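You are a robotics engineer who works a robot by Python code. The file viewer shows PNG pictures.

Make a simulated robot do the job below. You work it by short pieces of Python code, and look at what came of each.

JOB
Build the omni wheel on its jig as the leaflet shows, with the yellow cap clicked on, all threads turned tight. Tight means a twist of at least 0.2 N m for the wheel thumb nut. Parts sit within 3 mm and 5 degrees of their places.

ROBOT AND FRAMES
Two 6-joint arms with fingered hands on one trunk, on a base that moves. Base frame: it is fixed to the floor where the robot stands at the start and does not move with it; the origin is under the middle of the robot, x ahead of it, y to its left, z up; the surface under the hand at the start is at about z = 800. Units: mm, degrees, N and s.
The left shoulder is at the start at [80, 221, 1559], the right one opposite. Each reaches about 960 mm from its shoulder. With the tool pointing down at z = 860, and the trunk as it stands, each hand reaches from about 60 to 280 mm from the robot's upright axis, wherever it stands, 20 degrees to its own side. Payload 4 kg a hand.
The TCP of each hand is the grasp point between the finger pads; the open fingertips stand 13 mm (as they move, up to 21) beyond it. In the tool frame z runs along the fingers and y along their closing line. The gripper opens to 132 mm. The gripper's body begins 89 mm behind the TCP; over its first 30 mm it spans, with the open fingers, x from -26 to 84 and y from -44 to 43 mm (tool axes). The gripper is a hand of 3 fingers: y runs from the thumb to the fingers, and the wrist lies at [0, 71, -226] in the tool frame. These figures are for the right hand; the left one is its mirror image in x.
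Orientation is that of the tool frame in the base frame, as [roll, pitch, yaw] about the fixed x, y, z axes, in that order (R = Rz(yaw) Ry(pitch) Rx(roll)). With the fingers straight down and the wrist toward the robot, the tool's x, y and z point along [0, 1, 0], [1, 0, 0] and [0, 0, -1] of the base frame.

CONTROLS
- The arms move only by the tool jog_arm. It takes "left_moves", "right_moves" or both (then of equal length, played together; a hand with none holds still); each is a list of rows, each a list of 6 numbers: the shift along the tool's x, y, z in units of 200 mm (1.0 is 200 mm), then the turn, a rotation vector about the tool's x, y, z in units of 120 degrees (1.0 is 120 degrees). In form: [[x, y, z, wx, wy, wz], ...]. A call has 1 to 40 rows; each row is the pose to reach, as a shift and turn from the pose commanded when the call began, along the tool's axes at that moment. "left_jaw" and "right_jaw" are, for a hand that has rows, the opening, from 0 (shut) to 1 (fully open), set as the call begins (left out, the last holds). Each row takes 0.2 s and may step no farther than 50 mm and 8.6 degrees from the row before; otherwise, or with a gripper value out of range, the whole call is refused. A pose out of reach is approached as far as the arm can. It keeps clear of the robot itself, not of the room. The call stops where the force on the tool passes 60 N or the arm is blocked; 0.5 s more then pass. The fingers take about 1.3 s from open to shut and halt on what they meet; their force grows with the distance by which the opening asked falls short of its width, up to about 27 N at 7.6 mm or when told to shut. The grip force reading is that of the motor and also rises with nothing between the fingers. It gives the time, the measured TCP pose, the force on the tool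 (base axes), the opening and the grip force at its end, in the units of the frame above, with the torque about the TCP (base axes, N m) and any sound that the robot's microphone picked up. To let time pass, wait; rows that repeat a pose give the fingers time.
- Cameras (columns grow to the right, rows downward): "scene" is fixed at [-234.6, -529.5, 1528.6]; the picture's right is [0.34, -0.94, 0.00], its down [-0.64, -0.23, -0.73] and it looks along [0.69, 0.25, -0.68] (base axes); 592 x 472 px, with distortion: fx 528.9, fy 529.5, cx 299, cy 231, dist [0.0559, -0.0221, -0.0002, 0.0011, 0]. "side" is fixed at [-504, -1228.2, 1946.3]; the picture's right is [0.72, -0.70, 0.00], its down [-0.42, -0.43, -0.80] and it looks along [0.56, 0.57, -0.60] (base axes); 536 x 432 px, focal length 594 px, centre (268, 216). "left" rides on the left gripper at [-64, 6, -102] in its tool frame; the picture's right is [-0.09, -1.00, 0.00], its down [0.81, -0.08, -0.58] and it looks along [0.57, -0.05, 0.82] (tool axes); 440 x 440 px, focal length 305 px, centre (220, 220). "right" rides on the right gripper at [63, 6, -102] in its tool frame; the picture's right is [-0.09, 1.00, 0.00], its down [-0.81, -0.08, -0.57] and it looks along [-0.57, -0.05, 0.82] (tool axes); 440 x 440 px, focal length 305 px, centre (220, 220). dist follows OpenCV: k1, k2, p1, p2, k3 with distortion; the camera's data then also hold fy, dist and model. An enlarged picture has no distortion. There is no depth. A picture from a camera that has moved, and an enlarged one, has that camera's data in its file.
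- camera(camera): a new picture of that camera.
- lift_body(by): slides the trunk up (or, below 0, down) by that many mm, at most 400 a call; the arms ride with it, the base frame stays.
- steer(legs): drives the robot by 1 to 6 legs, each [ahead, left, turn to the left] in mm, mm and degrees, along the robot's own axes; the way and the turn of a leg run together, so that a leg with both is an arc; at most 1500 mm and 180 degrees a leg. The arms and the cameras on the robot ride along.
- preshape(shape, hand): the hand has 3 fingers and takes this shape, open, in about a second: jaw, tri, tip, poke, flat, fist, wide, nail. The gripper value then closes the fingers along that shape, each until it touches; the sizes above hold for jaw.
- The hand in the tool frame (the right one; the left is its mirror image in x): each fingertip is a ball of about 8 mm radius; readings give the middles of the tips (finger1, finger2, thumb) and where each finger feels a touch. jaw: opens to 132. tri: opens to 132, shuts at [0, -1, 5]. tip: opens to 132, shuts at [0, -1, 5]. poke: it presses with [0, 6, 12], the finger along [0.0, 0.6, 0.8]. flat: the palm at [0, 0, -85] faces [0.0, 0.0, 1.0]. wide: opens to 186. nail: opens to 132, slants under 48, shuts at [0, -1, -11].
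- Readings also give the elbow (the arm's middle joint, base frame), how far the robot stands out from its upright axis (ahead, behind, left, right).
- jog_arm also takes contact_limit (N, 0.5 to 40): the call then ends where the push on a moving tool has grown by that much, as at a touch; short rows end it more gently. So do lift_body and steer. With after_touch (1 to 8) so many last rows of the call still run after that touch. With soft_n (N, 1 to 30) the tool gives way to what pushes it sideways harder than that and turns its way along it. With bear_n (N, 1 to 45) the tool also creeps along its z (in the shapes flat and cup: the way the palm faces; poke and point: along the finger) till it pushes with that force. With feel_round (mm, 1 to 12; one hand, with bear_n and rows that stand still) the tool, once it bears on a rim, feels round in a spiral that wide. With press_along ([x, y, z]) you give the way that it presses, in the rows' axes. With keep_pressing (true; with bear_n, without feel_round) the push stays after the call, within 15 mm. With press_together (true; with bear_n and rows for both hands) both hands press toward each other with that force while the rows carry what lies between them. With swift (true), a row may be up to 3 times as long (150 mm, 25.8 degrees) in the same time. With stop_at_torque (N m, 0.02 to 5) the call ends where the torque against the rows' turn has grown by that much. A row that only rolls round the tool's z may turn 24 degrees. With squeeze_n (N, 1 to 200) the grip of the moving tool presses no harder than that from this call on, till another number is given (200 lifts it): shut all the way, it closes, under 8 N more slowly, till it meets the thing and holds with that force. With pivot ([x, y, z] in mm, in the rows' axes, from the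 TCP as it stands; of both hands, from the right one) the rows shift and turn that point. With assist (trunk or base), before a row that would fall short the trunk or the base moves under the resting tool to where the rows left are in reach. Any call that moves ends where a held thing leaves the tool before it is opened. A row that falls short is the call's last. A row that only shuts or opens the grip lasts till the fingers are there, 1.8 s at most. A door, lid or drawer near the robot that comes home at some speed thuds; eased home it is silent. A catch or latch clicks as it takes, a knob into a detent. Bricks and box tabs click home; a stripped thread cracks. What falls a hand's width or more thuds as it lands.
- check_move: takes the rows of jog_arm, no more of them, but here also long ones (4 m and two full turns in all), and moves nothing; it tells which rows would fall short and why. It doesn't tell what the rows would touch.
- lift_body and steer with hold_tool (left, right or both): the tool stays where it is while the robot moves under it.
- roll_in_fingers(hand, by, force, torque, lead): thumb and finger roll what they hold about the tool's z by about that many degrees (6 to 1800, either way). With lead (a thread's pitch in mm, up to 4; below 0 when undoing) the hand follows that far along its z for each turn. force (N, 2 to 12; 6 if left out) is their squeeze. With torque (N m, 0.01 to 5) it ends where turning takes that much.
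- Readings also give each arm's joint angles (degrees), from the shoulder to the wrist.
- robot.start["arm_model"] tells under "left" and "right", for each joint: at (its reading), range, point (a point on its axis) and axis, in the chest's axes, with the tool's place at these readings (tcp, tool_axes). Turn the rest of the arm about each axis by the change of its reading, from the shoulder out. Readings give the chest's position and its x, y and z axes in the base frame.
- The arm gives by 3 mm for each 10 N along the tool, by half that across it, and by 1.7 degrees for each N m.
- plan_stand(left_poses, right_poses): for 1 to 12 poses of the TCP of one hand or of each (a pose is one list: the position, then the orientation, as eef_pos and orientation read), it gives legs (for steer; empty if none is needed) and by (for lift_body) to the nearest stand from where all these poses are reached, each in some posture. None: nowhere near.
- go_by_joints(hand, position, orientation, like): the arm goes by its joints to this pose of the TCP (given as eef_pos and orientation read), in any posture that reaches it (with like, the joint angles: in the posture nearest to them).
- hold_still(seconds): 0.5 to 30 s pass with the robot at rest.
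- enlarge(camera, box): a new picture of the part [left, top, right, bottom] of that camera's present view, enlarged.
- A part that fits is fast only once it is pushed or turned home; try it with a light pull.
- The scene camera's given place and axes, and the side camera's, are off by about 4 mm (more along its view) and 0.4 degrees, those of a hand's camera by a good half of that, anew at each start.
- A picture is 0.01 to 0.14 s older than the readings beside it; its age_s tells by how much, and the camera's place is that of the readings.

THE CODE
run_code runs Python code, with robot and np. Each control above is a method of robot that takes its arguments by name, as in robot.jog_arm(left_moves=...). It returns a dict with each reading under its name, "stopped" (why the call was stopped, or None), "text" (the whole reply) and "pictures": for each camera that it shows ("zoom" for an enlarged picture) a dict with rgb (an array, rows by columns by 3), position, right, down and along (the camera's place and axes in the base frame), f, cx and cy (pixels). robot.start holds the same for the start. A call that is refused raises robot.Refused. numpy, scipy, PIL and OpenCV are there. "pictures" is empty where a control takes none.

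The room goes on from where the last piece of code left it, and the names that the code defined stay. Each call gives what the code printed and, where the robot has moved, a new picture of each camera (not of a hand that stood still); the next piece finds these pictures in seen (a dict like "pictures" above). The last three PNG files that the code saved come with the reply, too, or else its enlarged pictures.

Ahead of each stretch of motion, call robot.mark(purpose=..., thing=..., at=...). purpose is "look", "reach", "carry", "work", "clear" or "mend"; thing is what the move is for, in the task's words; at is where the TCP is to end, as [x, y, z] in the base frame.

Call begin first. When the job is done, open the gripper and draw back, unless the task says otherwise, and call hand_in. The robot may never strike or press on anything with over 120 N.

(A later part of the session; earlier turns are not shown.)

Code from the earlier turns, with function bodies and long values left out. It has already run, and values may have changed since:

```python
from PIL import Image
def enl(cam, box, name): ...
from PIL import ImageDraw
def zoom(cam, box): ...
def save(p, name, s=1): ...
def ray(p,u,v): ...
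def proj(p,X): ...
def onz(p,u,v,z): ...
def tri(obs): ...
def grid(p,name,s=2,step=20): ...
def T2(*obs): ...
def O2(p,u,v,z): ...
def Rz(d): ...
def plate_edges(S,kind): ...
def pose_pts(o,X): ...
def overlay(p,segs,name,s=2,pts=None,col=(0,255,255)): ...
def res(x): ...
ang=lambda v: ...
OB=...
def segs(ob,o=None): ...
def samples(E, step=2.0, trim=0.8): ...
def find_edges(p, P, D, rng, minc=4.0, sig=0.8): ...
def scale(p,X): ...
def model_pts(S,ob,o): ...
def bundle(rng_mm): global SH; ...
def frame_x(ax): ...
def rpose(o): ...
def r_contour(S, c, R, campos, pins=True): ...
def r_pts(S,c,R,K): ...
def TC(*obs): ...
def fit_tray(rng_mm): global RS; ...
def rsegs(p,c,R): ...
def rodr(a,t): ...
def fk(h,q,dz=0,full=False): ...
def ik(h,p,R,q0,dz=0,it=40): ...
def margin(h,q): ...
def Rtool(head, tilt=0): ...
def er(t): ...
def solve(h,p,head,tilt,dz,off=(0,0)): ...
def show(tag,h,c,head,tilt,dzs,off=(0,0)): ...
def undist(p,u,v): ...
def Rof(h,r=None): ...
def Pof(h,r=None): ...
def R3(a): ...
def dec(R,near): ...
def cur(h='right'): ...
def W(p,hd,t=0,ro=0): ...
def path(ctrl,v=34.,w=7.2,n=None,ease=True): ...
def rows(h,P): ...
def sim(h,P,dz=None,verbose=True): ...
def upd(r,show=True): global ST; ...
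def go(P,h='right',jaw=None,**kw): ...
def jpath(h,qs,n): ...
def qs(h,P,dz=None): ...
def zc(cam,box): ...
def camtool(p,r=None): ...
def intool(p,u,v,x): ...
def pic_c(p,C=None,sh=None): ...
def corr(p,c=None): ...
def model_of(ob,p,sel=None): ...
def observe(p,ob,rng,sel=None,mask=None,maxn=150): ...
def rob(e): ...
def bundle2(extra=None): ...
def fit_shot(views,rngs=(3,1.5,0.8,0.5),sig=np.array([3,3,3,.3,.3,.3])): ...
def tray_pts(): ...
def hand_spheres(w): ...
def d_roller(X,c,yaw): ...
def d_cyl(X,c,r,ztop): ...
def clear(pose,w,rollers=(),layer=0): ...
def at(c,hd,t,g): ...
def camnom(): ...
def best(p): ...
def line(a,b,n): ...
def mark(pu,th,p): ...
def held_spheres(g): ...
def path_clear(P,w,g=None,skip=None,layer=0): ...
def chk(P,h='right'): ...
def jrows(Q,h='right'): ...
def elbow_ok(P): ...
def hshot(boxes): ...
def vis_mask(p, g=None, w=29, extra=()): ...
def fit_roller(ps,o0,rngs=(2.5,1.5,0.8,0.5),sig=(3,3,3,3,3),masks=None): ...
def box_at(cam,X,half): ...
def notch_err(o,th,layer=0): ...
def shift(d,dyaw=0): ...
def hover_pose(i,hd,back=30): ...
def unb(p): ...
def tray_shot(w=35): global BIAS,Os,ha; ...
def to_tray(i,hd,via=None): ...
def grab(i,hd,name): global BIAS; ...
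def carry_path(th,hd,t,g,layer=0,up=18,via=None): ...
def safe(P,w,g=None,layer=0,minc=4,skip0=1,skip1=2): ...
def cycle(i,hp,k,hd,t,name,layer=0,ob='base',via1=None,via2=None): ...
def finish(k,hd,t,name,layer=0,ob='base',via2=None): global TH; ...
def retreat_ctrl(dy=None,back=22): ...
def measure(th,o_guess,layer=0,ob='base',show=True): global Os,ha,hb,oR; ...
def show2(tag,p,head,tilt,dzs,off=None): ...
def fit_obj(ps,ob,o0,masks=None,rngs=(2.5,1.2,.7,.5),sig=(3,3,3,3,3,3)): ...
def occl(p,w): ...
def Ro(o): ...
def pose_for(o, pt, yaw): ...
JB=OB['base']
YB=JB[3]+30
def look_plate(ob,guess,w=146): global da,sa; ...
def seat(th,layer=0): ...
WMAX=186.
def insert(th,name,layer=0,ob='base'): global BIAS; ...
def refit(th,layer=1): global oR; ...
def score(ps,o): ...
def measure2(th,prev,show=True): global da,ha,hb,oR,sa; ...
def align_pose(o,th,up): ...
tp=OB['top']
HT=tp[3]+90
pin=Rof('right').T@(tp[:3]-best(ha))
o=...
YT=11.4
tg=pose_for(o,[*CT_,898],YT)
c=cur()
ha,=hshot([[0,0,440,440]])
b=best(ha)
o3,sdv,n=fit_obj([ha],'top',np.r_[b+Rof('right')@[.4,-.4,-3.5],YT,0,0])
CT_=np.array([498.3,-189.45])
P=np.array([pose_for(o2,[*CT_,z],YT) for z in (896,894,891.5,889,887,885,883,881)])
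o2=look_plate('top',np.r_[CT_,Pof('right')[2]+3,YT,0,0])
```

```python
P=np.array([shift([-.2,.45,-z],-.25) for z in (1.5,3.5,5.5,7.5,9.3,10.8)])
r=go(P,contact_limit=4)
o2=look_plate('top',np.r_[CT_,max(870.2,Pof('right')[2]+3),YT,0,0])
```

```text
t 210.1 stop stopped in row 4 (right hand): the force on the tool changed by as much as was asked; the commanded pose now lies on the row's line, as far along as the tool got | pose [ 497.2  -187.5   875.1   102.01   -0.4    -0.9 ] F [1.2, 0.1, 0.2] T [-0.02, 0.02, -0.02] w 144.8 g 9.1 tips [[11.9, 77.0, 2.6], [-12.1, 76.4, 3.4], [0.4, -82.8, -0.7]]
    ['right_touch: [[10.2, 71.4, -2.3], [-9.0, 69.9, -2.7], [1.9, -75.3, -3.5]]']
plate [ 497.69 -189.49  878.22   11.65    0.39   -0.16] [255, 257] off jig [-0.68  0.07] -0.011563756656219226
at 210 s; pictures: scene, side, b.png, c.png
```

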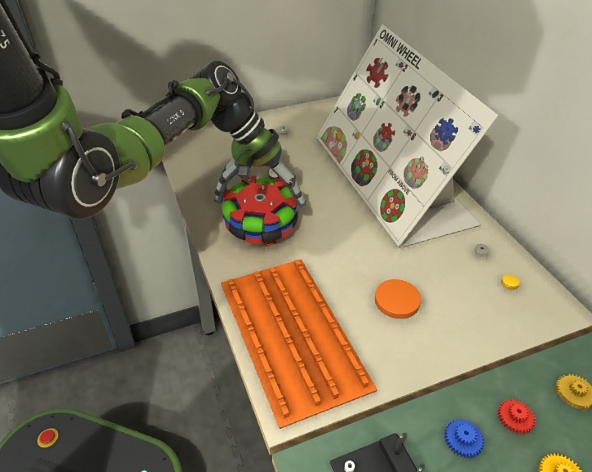

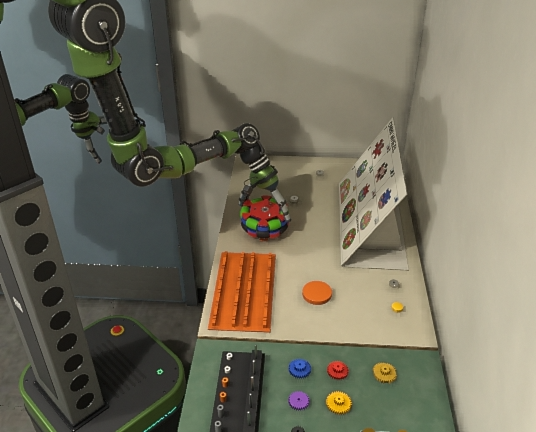

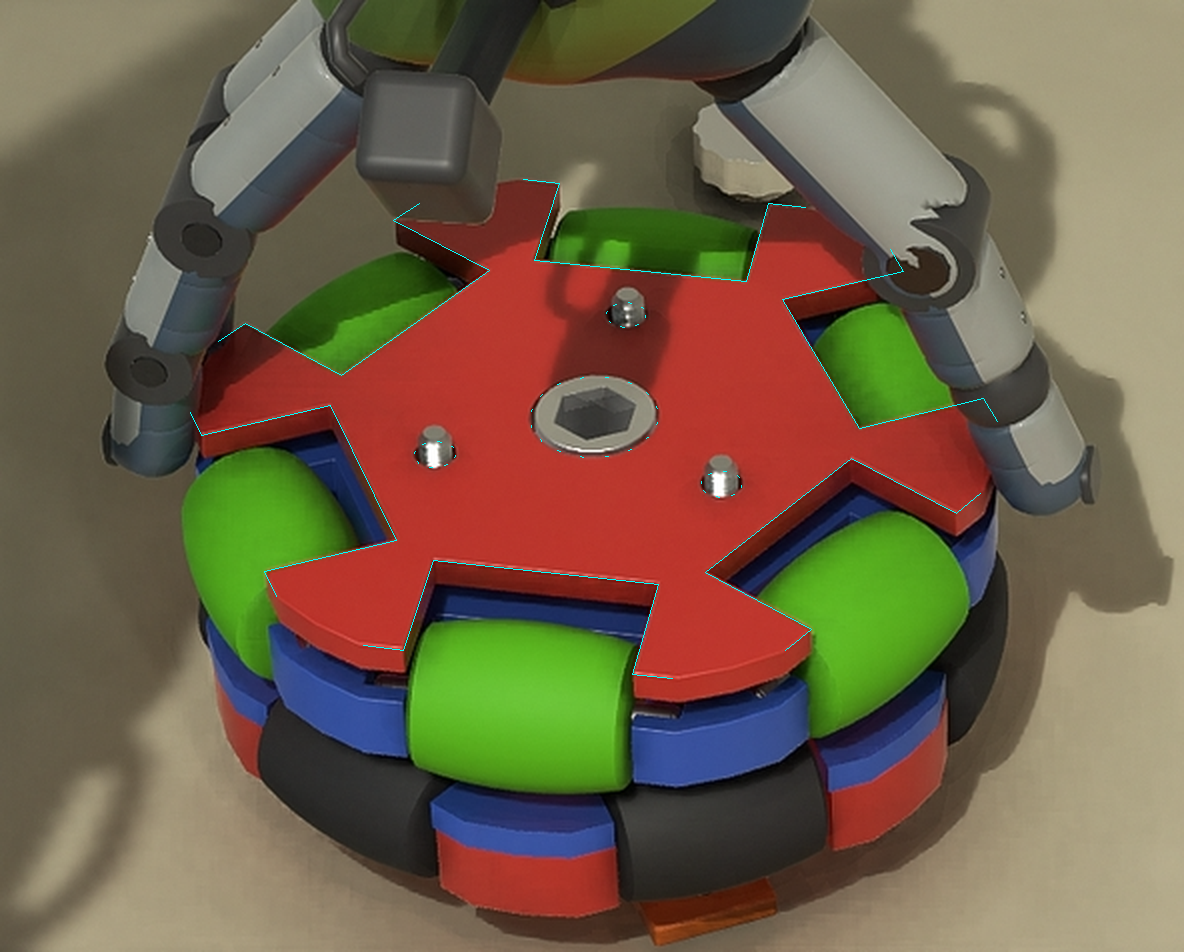

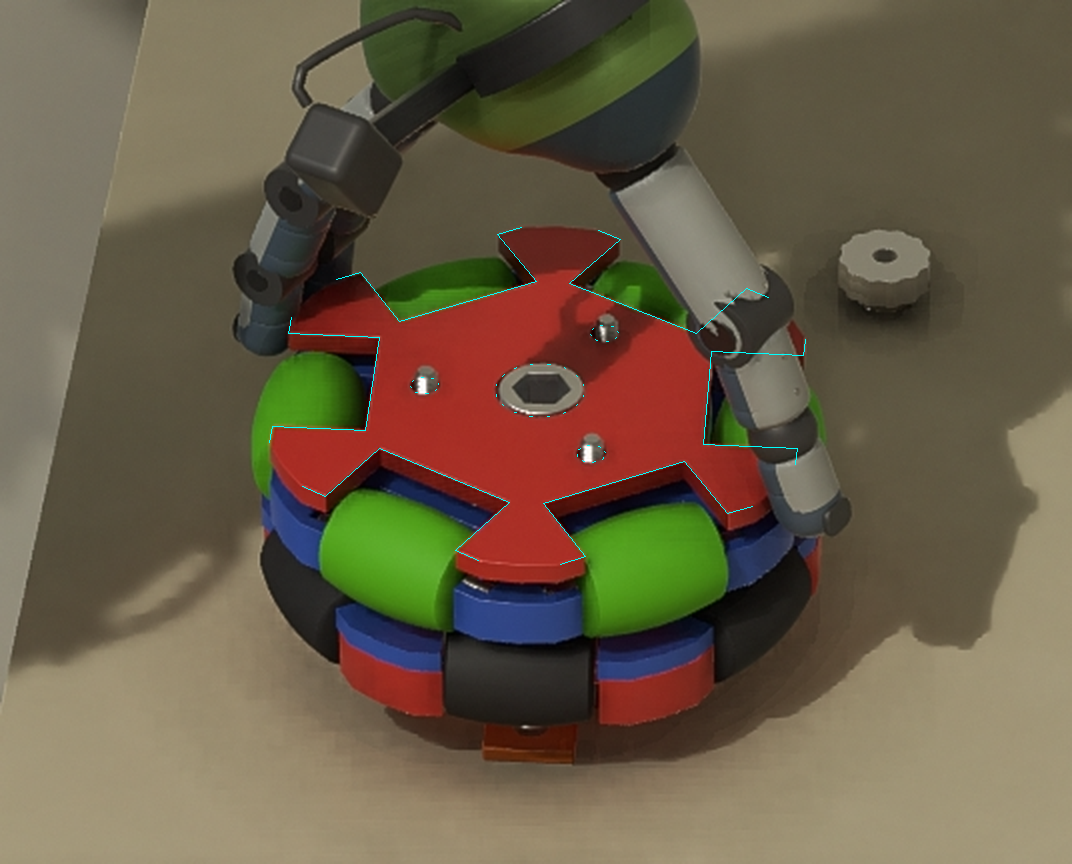

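```python
P=np.array([shift([.7,0,-z]) for z in (0.3,1.8,3.5,5.2,6.8,8.3)])
r=go(P,contact_limit=6)
o2=look_plate('top',np.r_[CT_,max(870.2,Pof('right')[2]+3),YT,0,0])
```

```text
t 211.8 stop None | pose [ 498.4 -185.6  868.   102.    -0.2   -0.9] F [-0.7, -0.8, 1.0] T [-0.13, -0.03, -0.01] w 144.8 g 9.9 tips [[11.9, 77.0, 2.6], [-12.1, 76.4, 3.4], [0.5, -84.4, -0.4]]
    ['right_touch: [[9.9, 70.2, -3.0], [-9.0, 69.9, -1.8], [1.3, -74.9, -3.4]]']
plate [ 497.96 -189.1   871.44   11.61    0.19   -0.1 ] [244, 252] off jig [-0.41  0.46] -0.049117964245722234
at 212 s; pictures: scene, right, side, b.png, c.png
```

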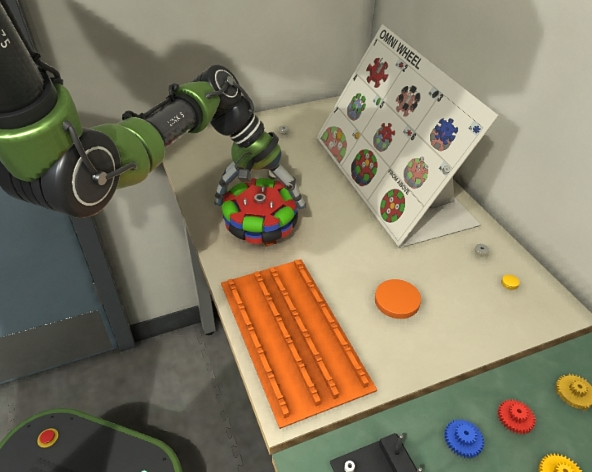

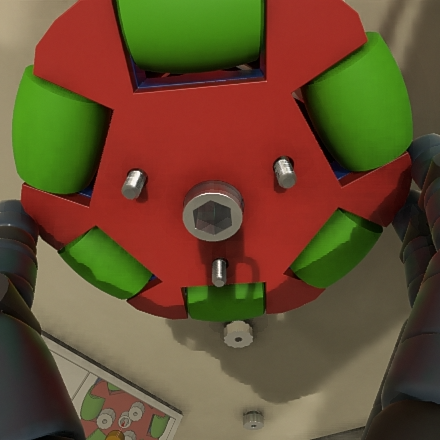

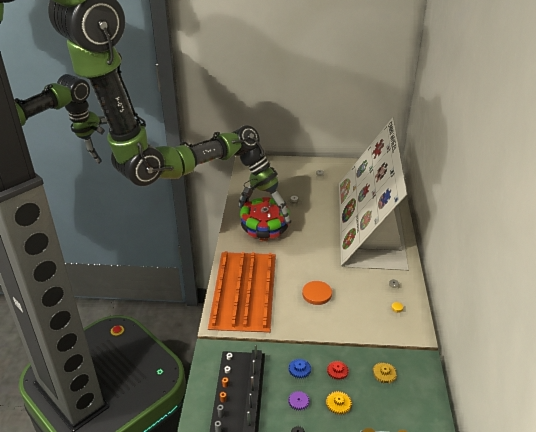

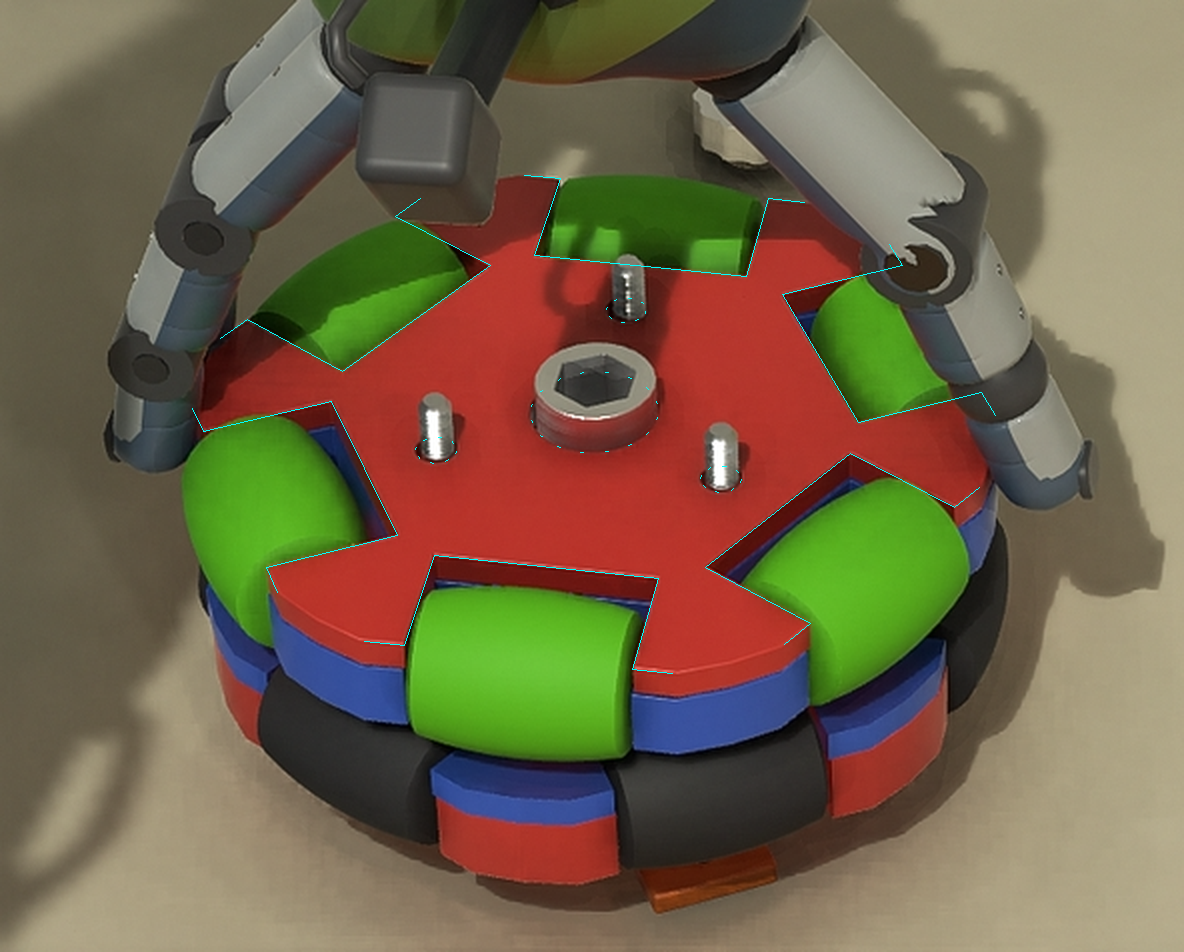

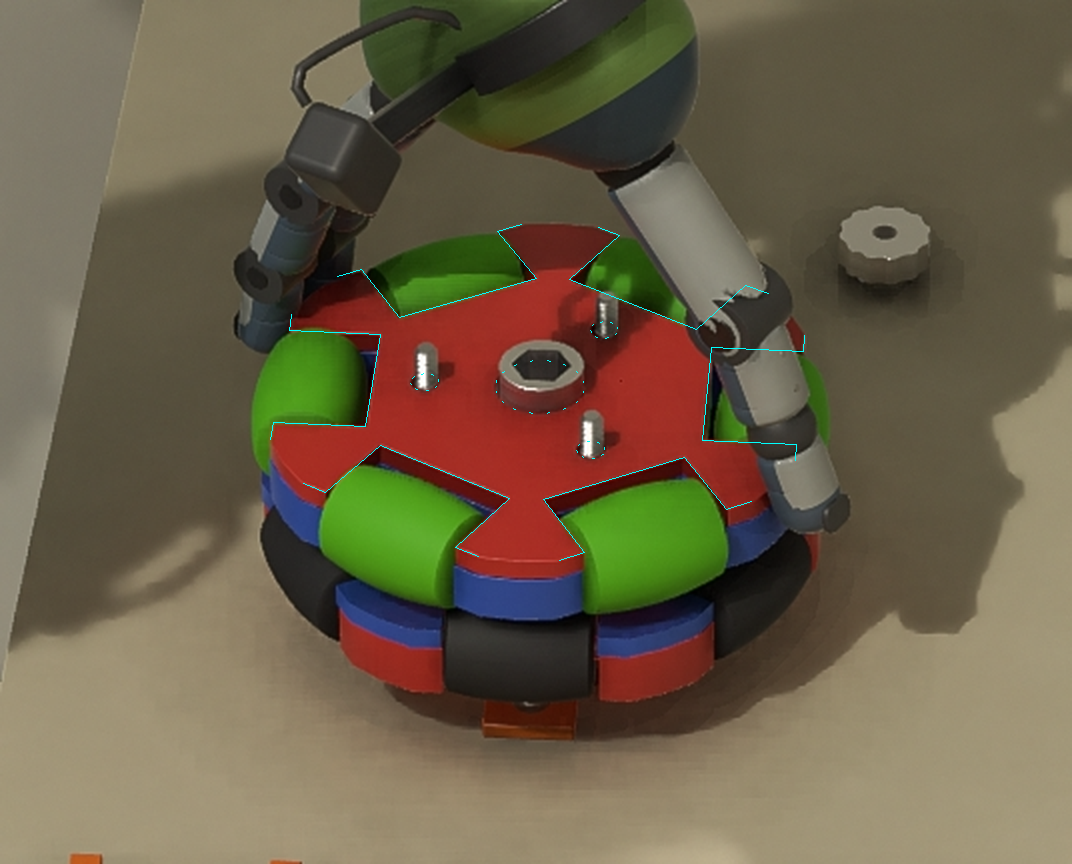

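```python
mark('clear','red top plate',cur()+[0,0,45,0,0,0])
P=np.array([shift([0,0,z]) for z in (0,0,0.5,5,17,32,45)])
r=go(P,jaw=164/WMAX)
o2=look_plate('top',np.r_[CT_,870.4,YT,0,0],164); OB['top2']=o2[:4].copy()
N1=np.array([672.,-149.,813.]); N2=np.array([850.,-102.5,813.]); N3=np.array([576.,-618.6,813.6]); CP=np.array([513.,-676.,809.])
def sheet(ps,name,s=1):
    ims=[Image.fromarray(p['rgb']) for p in ps]; w=max(i.width for i in ims); h=max(i.height for i in ims); n=len(ims); cols=2 if n<=4 else 3
    im=Image.new('RGB',(w*cols,h*((n+cols-1)//cols)))
    for k,i in enumerate(ims): im.paste(i,((k%cols)*w,(k//cols)*h))
    im.save(name)
NZ=[zc(c,box_at(c,N,h)) for N in (N1,N2,N3) for c,h in (('scene',16),('side',14))]
sheet(NZ[:4],'a.png'); sheet(NZ[4:]+[zc(c,box_at(c,CP,h)) for c,h in (('scene',16),('side',14))],'c.png')
print([ (p['f'],p['rgb'].shape) for p in NZ])
```

```text
t 215.2 stop None | pose [ 498.6  -186.5   911.5   102.01   -0.4    -0.8 ] F [-0.4, -0.1, -0.7] T [-0.01, 0.02, 0.02] w 161.6 g 0.0 tips [[12.2, 90.3, -4.0], [-12.0, 89.4, -4.4], [0.2, -92.3, -5.2]]
plate [ 497.94 -189.06  871.3    11.63    0.07   -0.06] [296, 291] off jig [-0.42  0.5 ] -0.027532289332180326
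[(7821.2, (476, 592, 3)), (9156.2, (432, 536, 3)), (7837.2, (476, 592, 3)), (9088.3, (432, 536, 3)), (7916.0, (476, 592, 3)), (9088.3, (432, 536, 3))]
at 215 s; pictures: scene, right, side, b.png, a.png, c.png
```

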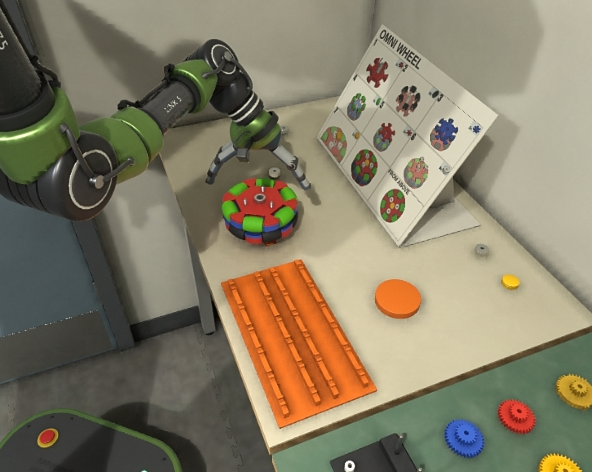

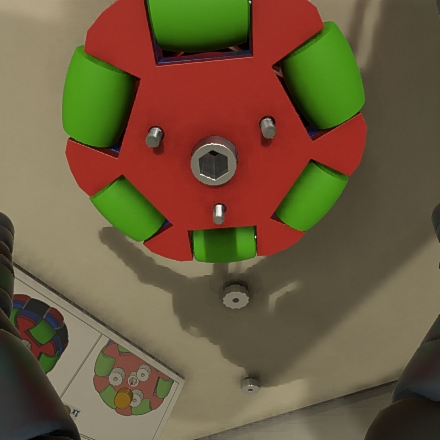

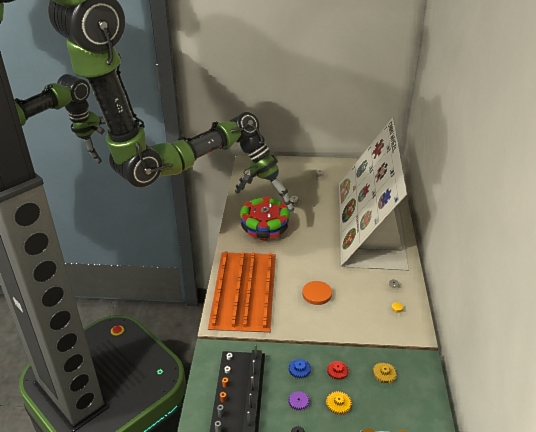

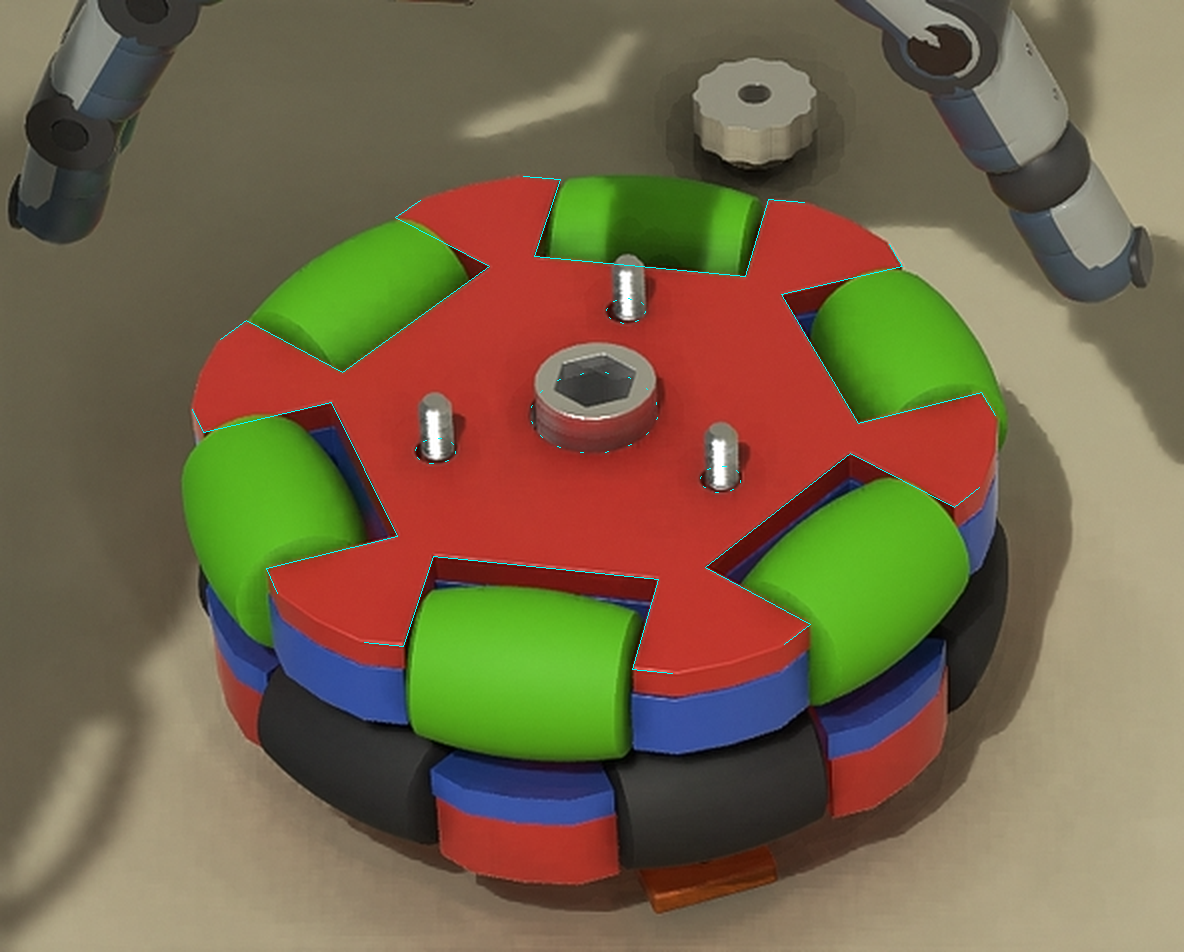

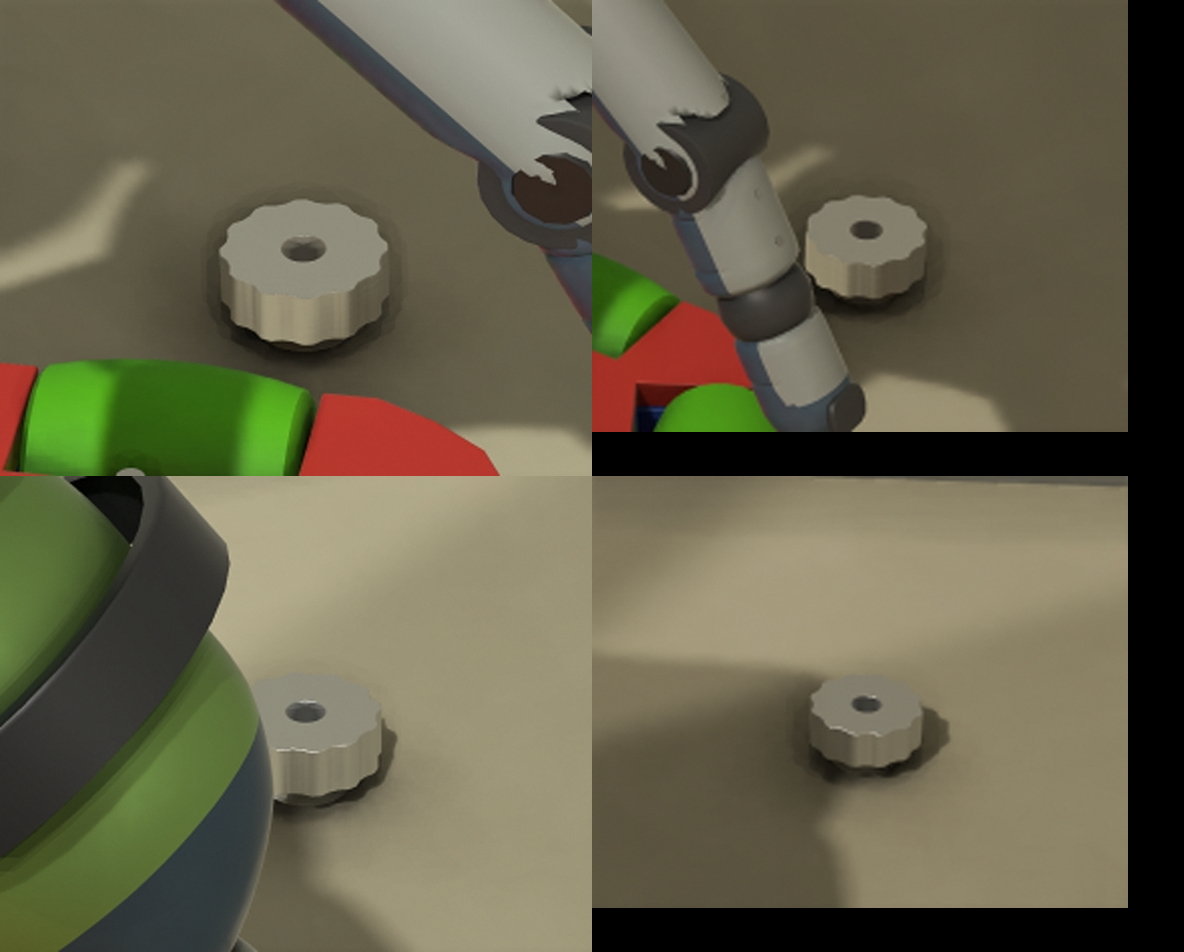

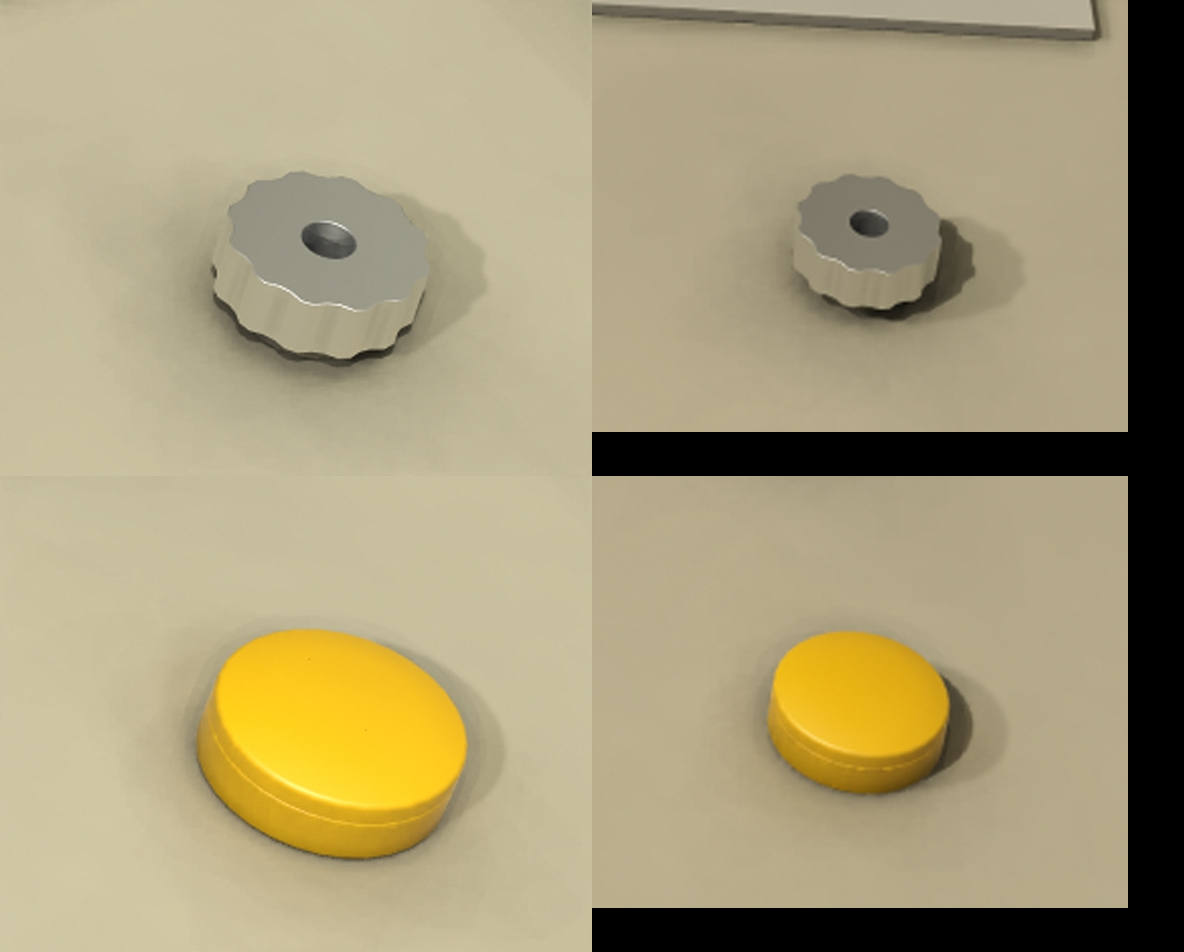

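```python
def T1(*obs): return tri([(corr(p),u,v) for p,u,v in obs])
N1,e1=T1((NZ[0],303.5,249),(NZ[1],866-592,230)); N2,e2=T1((NZ[2],305.5,712-476),(NZ[3],867-592,704-476)); N3,e3=T1((NZ[4],329,240),(NZ[5],869.5-592,223))
print(N1,e1,N2,e2,N3,e3)
def circ(c,r,n=36,nz=None):
    t=np.linspace(0,2*np.pi,n+1); X=np.array(c)+r*np.stack([np.cos(t),np.sin(t),0*t],1); return list(zip(X[:-1],X[1:]))[::2]
def ov_img(p,sg,s=1):
    im=Image.fromarray(p['rgb']).resize((p['rgb'].shape[1]*s,p['rgb'].shape[0]*s),Image.LANCZOS); d=ImageDraw.Draw(im); q=corr(p)
    for a,b in sg: u=proj(q,[a,b])*s; d.line([tuple(u[0]),tuple(u[1])],fill=(0,255,255))
    return {'rgb':np.array(im)}
CZ=[zc(c,box_at(c,CP,h)) for c,h in (('scene',16),('side',14))]
CP,e4=T1((CZ[0],341,719-476),(CZ[1],861.5-592,695-476)); print('cap',CP,e4)
nutsg=lambda N: circ(N,13)+circ(N-[0,0,10],13)+circ(N,3.2)
capsg=lambda C: circ(C,14)+circ(C-[0,0,9],14)
sheet([ov_img(NZ[0],nutsg(N1)),ov_img(NZ[5],nutsg(N3)),ov_img(CZ[0],capsg(CP)),ov_img(CZ[1],capsg(CP))],'a.png')
hn=zc('right',[200,262,272,334]); hn['shot']=None; overlay(hn,nutsg(N1),'b.png')
sa=zc('scene',[235,175,290,219]); da=zc('side',[243,192,288,228])
STUD=[np.r_[JB[:2]+30*er(YB+120*k)[:2],882.6] for k in range(3)]
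sheet([ov_img(p,sum([circ(s_,2) for s_ in STUD],[])+circ([*JB[:2],878.5],11)) for p in (sa,da)],'c.png'); print(STUD)
```

```text
[ 670.96 -149.84  814.1 ] [0.07734381520992305, 0.07734381521005036] [ 849.31 -103.68  813.69] [0.05981716883671458, 0.059817168836961025] [ 575.4  -618.58  814.35] [0.019657890283682374, 0.019657890283463313]
cap [ 512.67 -676.11  809.46] [0.13422051213268676, 0.13422051213269653]
[array([ 527.75, -183.49,  882.6 ]), array([ 478.43, -167.15,  882.6 ]), array([ 488.93, -218.03,  882.6 ])]
at 215 s; pictures: a.png, b.png, c.png
```

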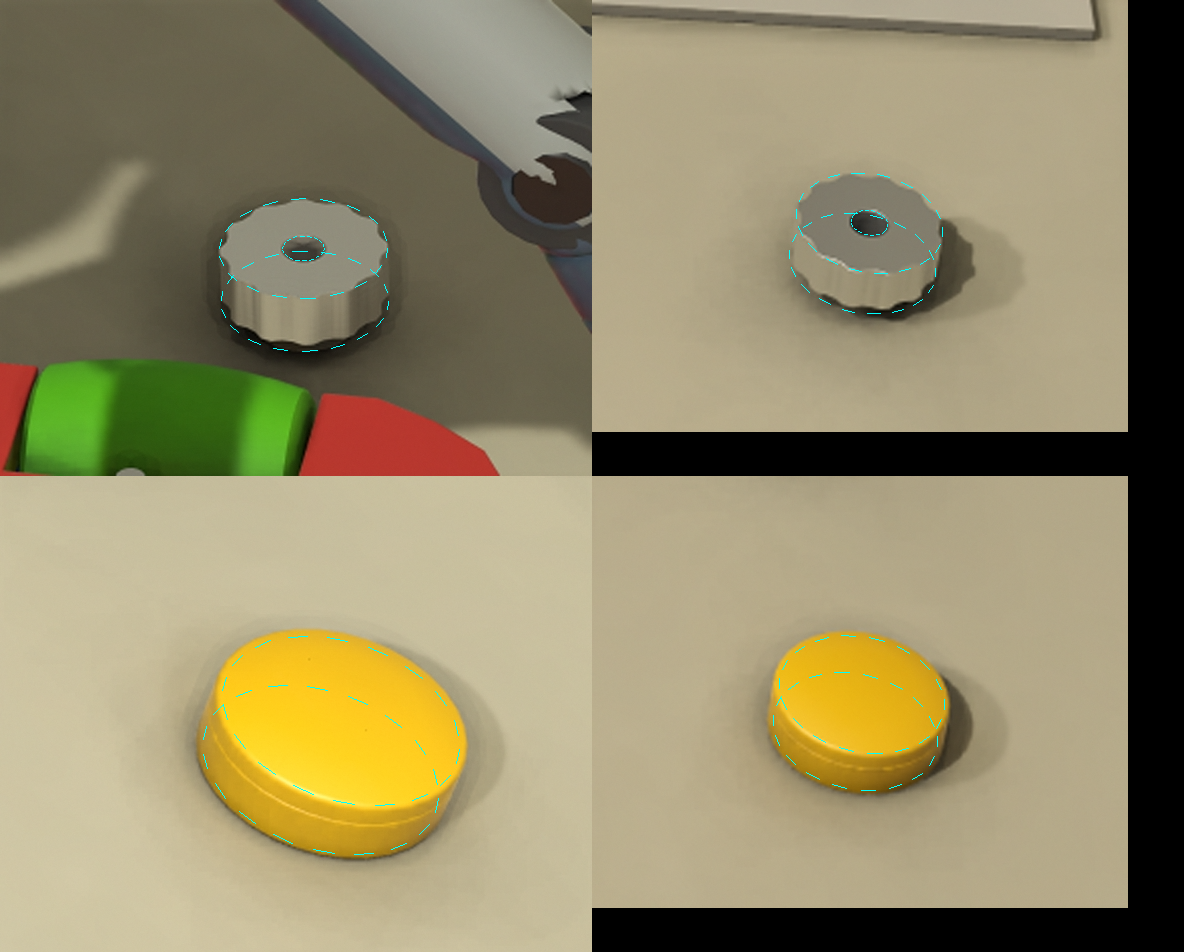

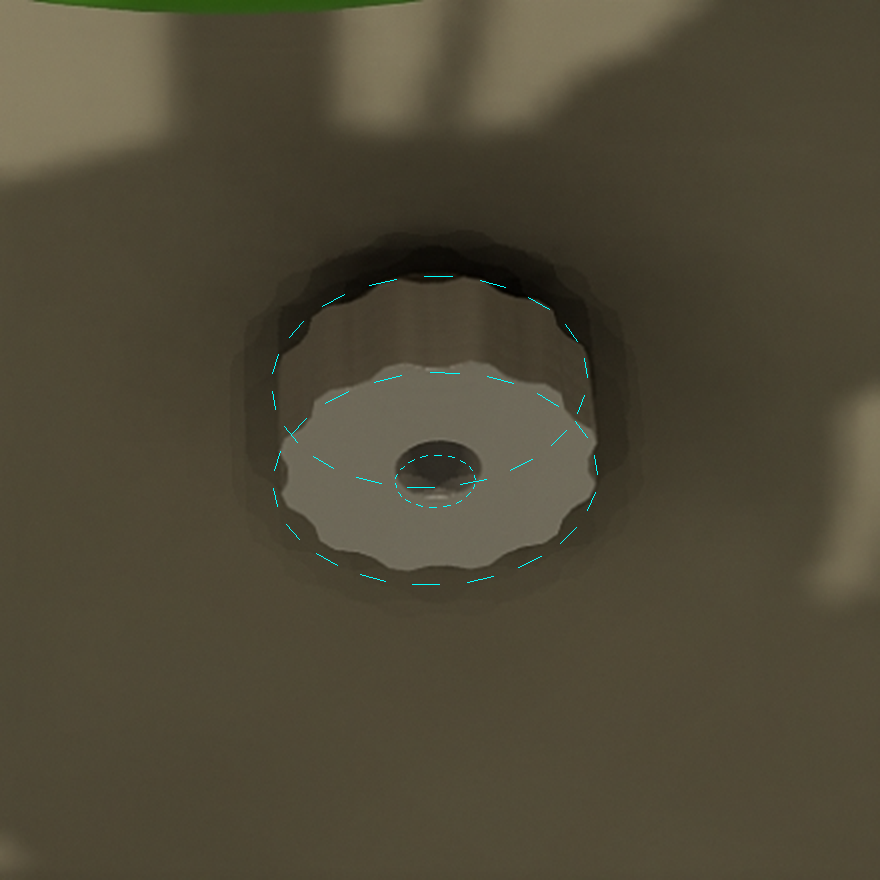

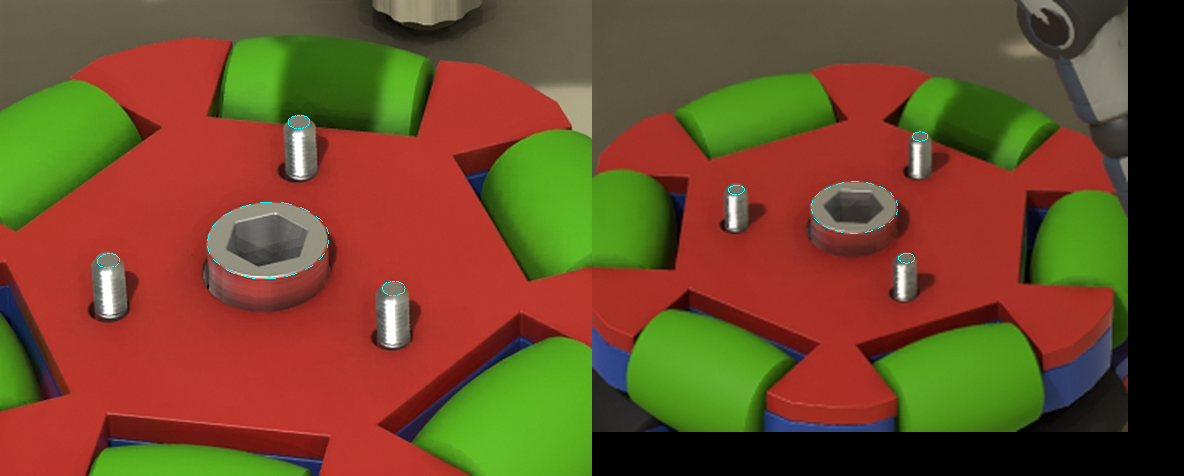

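```python
HN=101.7
hv=W([N1[0],N1[1],935],HN,0); c=cur()
P=path([c,(c+hv)/2+[0,0,6,0,0,0],hv],v=30); sim('right',P); assert chk(P)
mark('reach','first thumb nut',W([N1[0],N1[1],815],HN,0))
r=go(P,jaw=132/WMAX)
r=upd(robot.preshape(shape='tip',hand='right')); WMAX=132.
r=upd(robot.lift_body(by=-80)); DZ=-100.
P=path([cur(),W([N1[0],N1[1],840],HN,0)],n=4); sim('right',P)
r=go(P,jaw=36/132); print(r['text'])
sa=zc('scene',box_at('scene',N1+[0,0,50],44)); da=zc('side',box_at('side',N1+[0,0,50],37)); save(sa,'a.png',2); save(da,'b.png',2)
```

```text
right rows 8 min margin 33 err 0.0 maxstep 9 q end [ -2.  35.  46. -41. -77. -91.]
t 217.4 stop None | pose [ 668.  -150.8  936.1  101.5    0.1   -0.1] F [0.6, 0.6, -0.2] T [-0.01, -0.01, -0.02] w 131.7 g 0.1 tips [[12.2, 74.0, 4.7], [-12.3, 74.6, 5.0], [0.2, -75.1, 4.0]]
t 218.3 stop None | pose [ 668.5 -150.7  936.   101.6    0.2   -0.2] F [-0.4, -0.3, 0.5] T [0.01, 0.02, 0.0] w 131.7 g 0.1 tips [[12.2, 74.0, 4.7], [-12.3, 74.6, 5.0], [0.2, -75.1, 4.0]]
t 219.8 stop None | pose [ 669.4 -151.6  856.2  101.6    0.1   -0.1] F [0.4, 0.3, 0.1] T [0.01, -0.04, -0.01] w 131.7 g 0.1 tips [[12.2, 74.0, 4.7], [-12.3, 74.6, 5.0], [0.2, -75.1, 4.0]]
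right rows 4 min margin 38 err 0.0 maxstep 3 q end [ -2.  36.  41. -41. -74. -89.]
t 221.3 stop None | pose [ 670.1 -148.4  839.9  101.6    0.2   -0.2] F [-0.5, 0.6, -0.4] T [0.04, 0.02, 0.0] w 42.4 g 0.9 tips [[11.9, 30.7, 5.9], [-11.7, 29.2, 5.3], [0.1, -29.9, 3.9]]
time_s: 221.3
left_eef_pos: [326.3, 369.1, 877.3]
left_orientation: [140.2, 0.2, 93.2]
left_ft_force: [-0.7, -0.7, -0.3]
left_wrist_torque: [0.01, 0.0, -0.02]
left_width: 132.2
left_grasp_force: 0.1
left_shape: jaw
left_fingertips: [[-12.5, 73.8, 4.4], [12.0, 73.4, 5.5], [-0.3, -75.4, 4.1]]
left_joint angles: [8.4, -35.5, 0.0, 125.9, 0.2, -90.5, -5.3]
left_elbow: [-103.1, 313.1, 1131.3]
right_eef_pos: [670.1, -148.4, 839.9]
right_orientation: [-179.8, 0.2, -168.4]
right_ft_force: [-0.5, 0.6, -0.4]
right_wrist_torque: [0.04, 0.02, 0.0]
right_width: 42.4
right_grasp_force: 0.9
right_shape: tip
right_fingertips: [[11.9, 30.7, 5.9], [-11.7, 29.2, 5.3], [0.1, -29.9, 3.9]]
right_joint angles: [-2.0, 34.9, 0.0, 43.4, -41.2, -74.8, -89.4]
right_elbow: [327.1, -92.1, 1171.7]
right joints allow a turn about the tool's z of: [20.0, -60.0]
trunk travel left (down, up): [-711.0, 129.0]
robot x, y, heading: [0.9, 120.7, -0.0]
stands out: [710.0, 290.0, 302.0, 340.0]
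chest position: [3.2, 121.2, 1458.8]
chest axes: [[1.0, 0.0013, -0.0017], [-0.0013, 1.0, 0.0001], [0.0017, -0.0001, 1.0]]
at 221 s; pictures: scene, right, left, side, a.png, b.png
```

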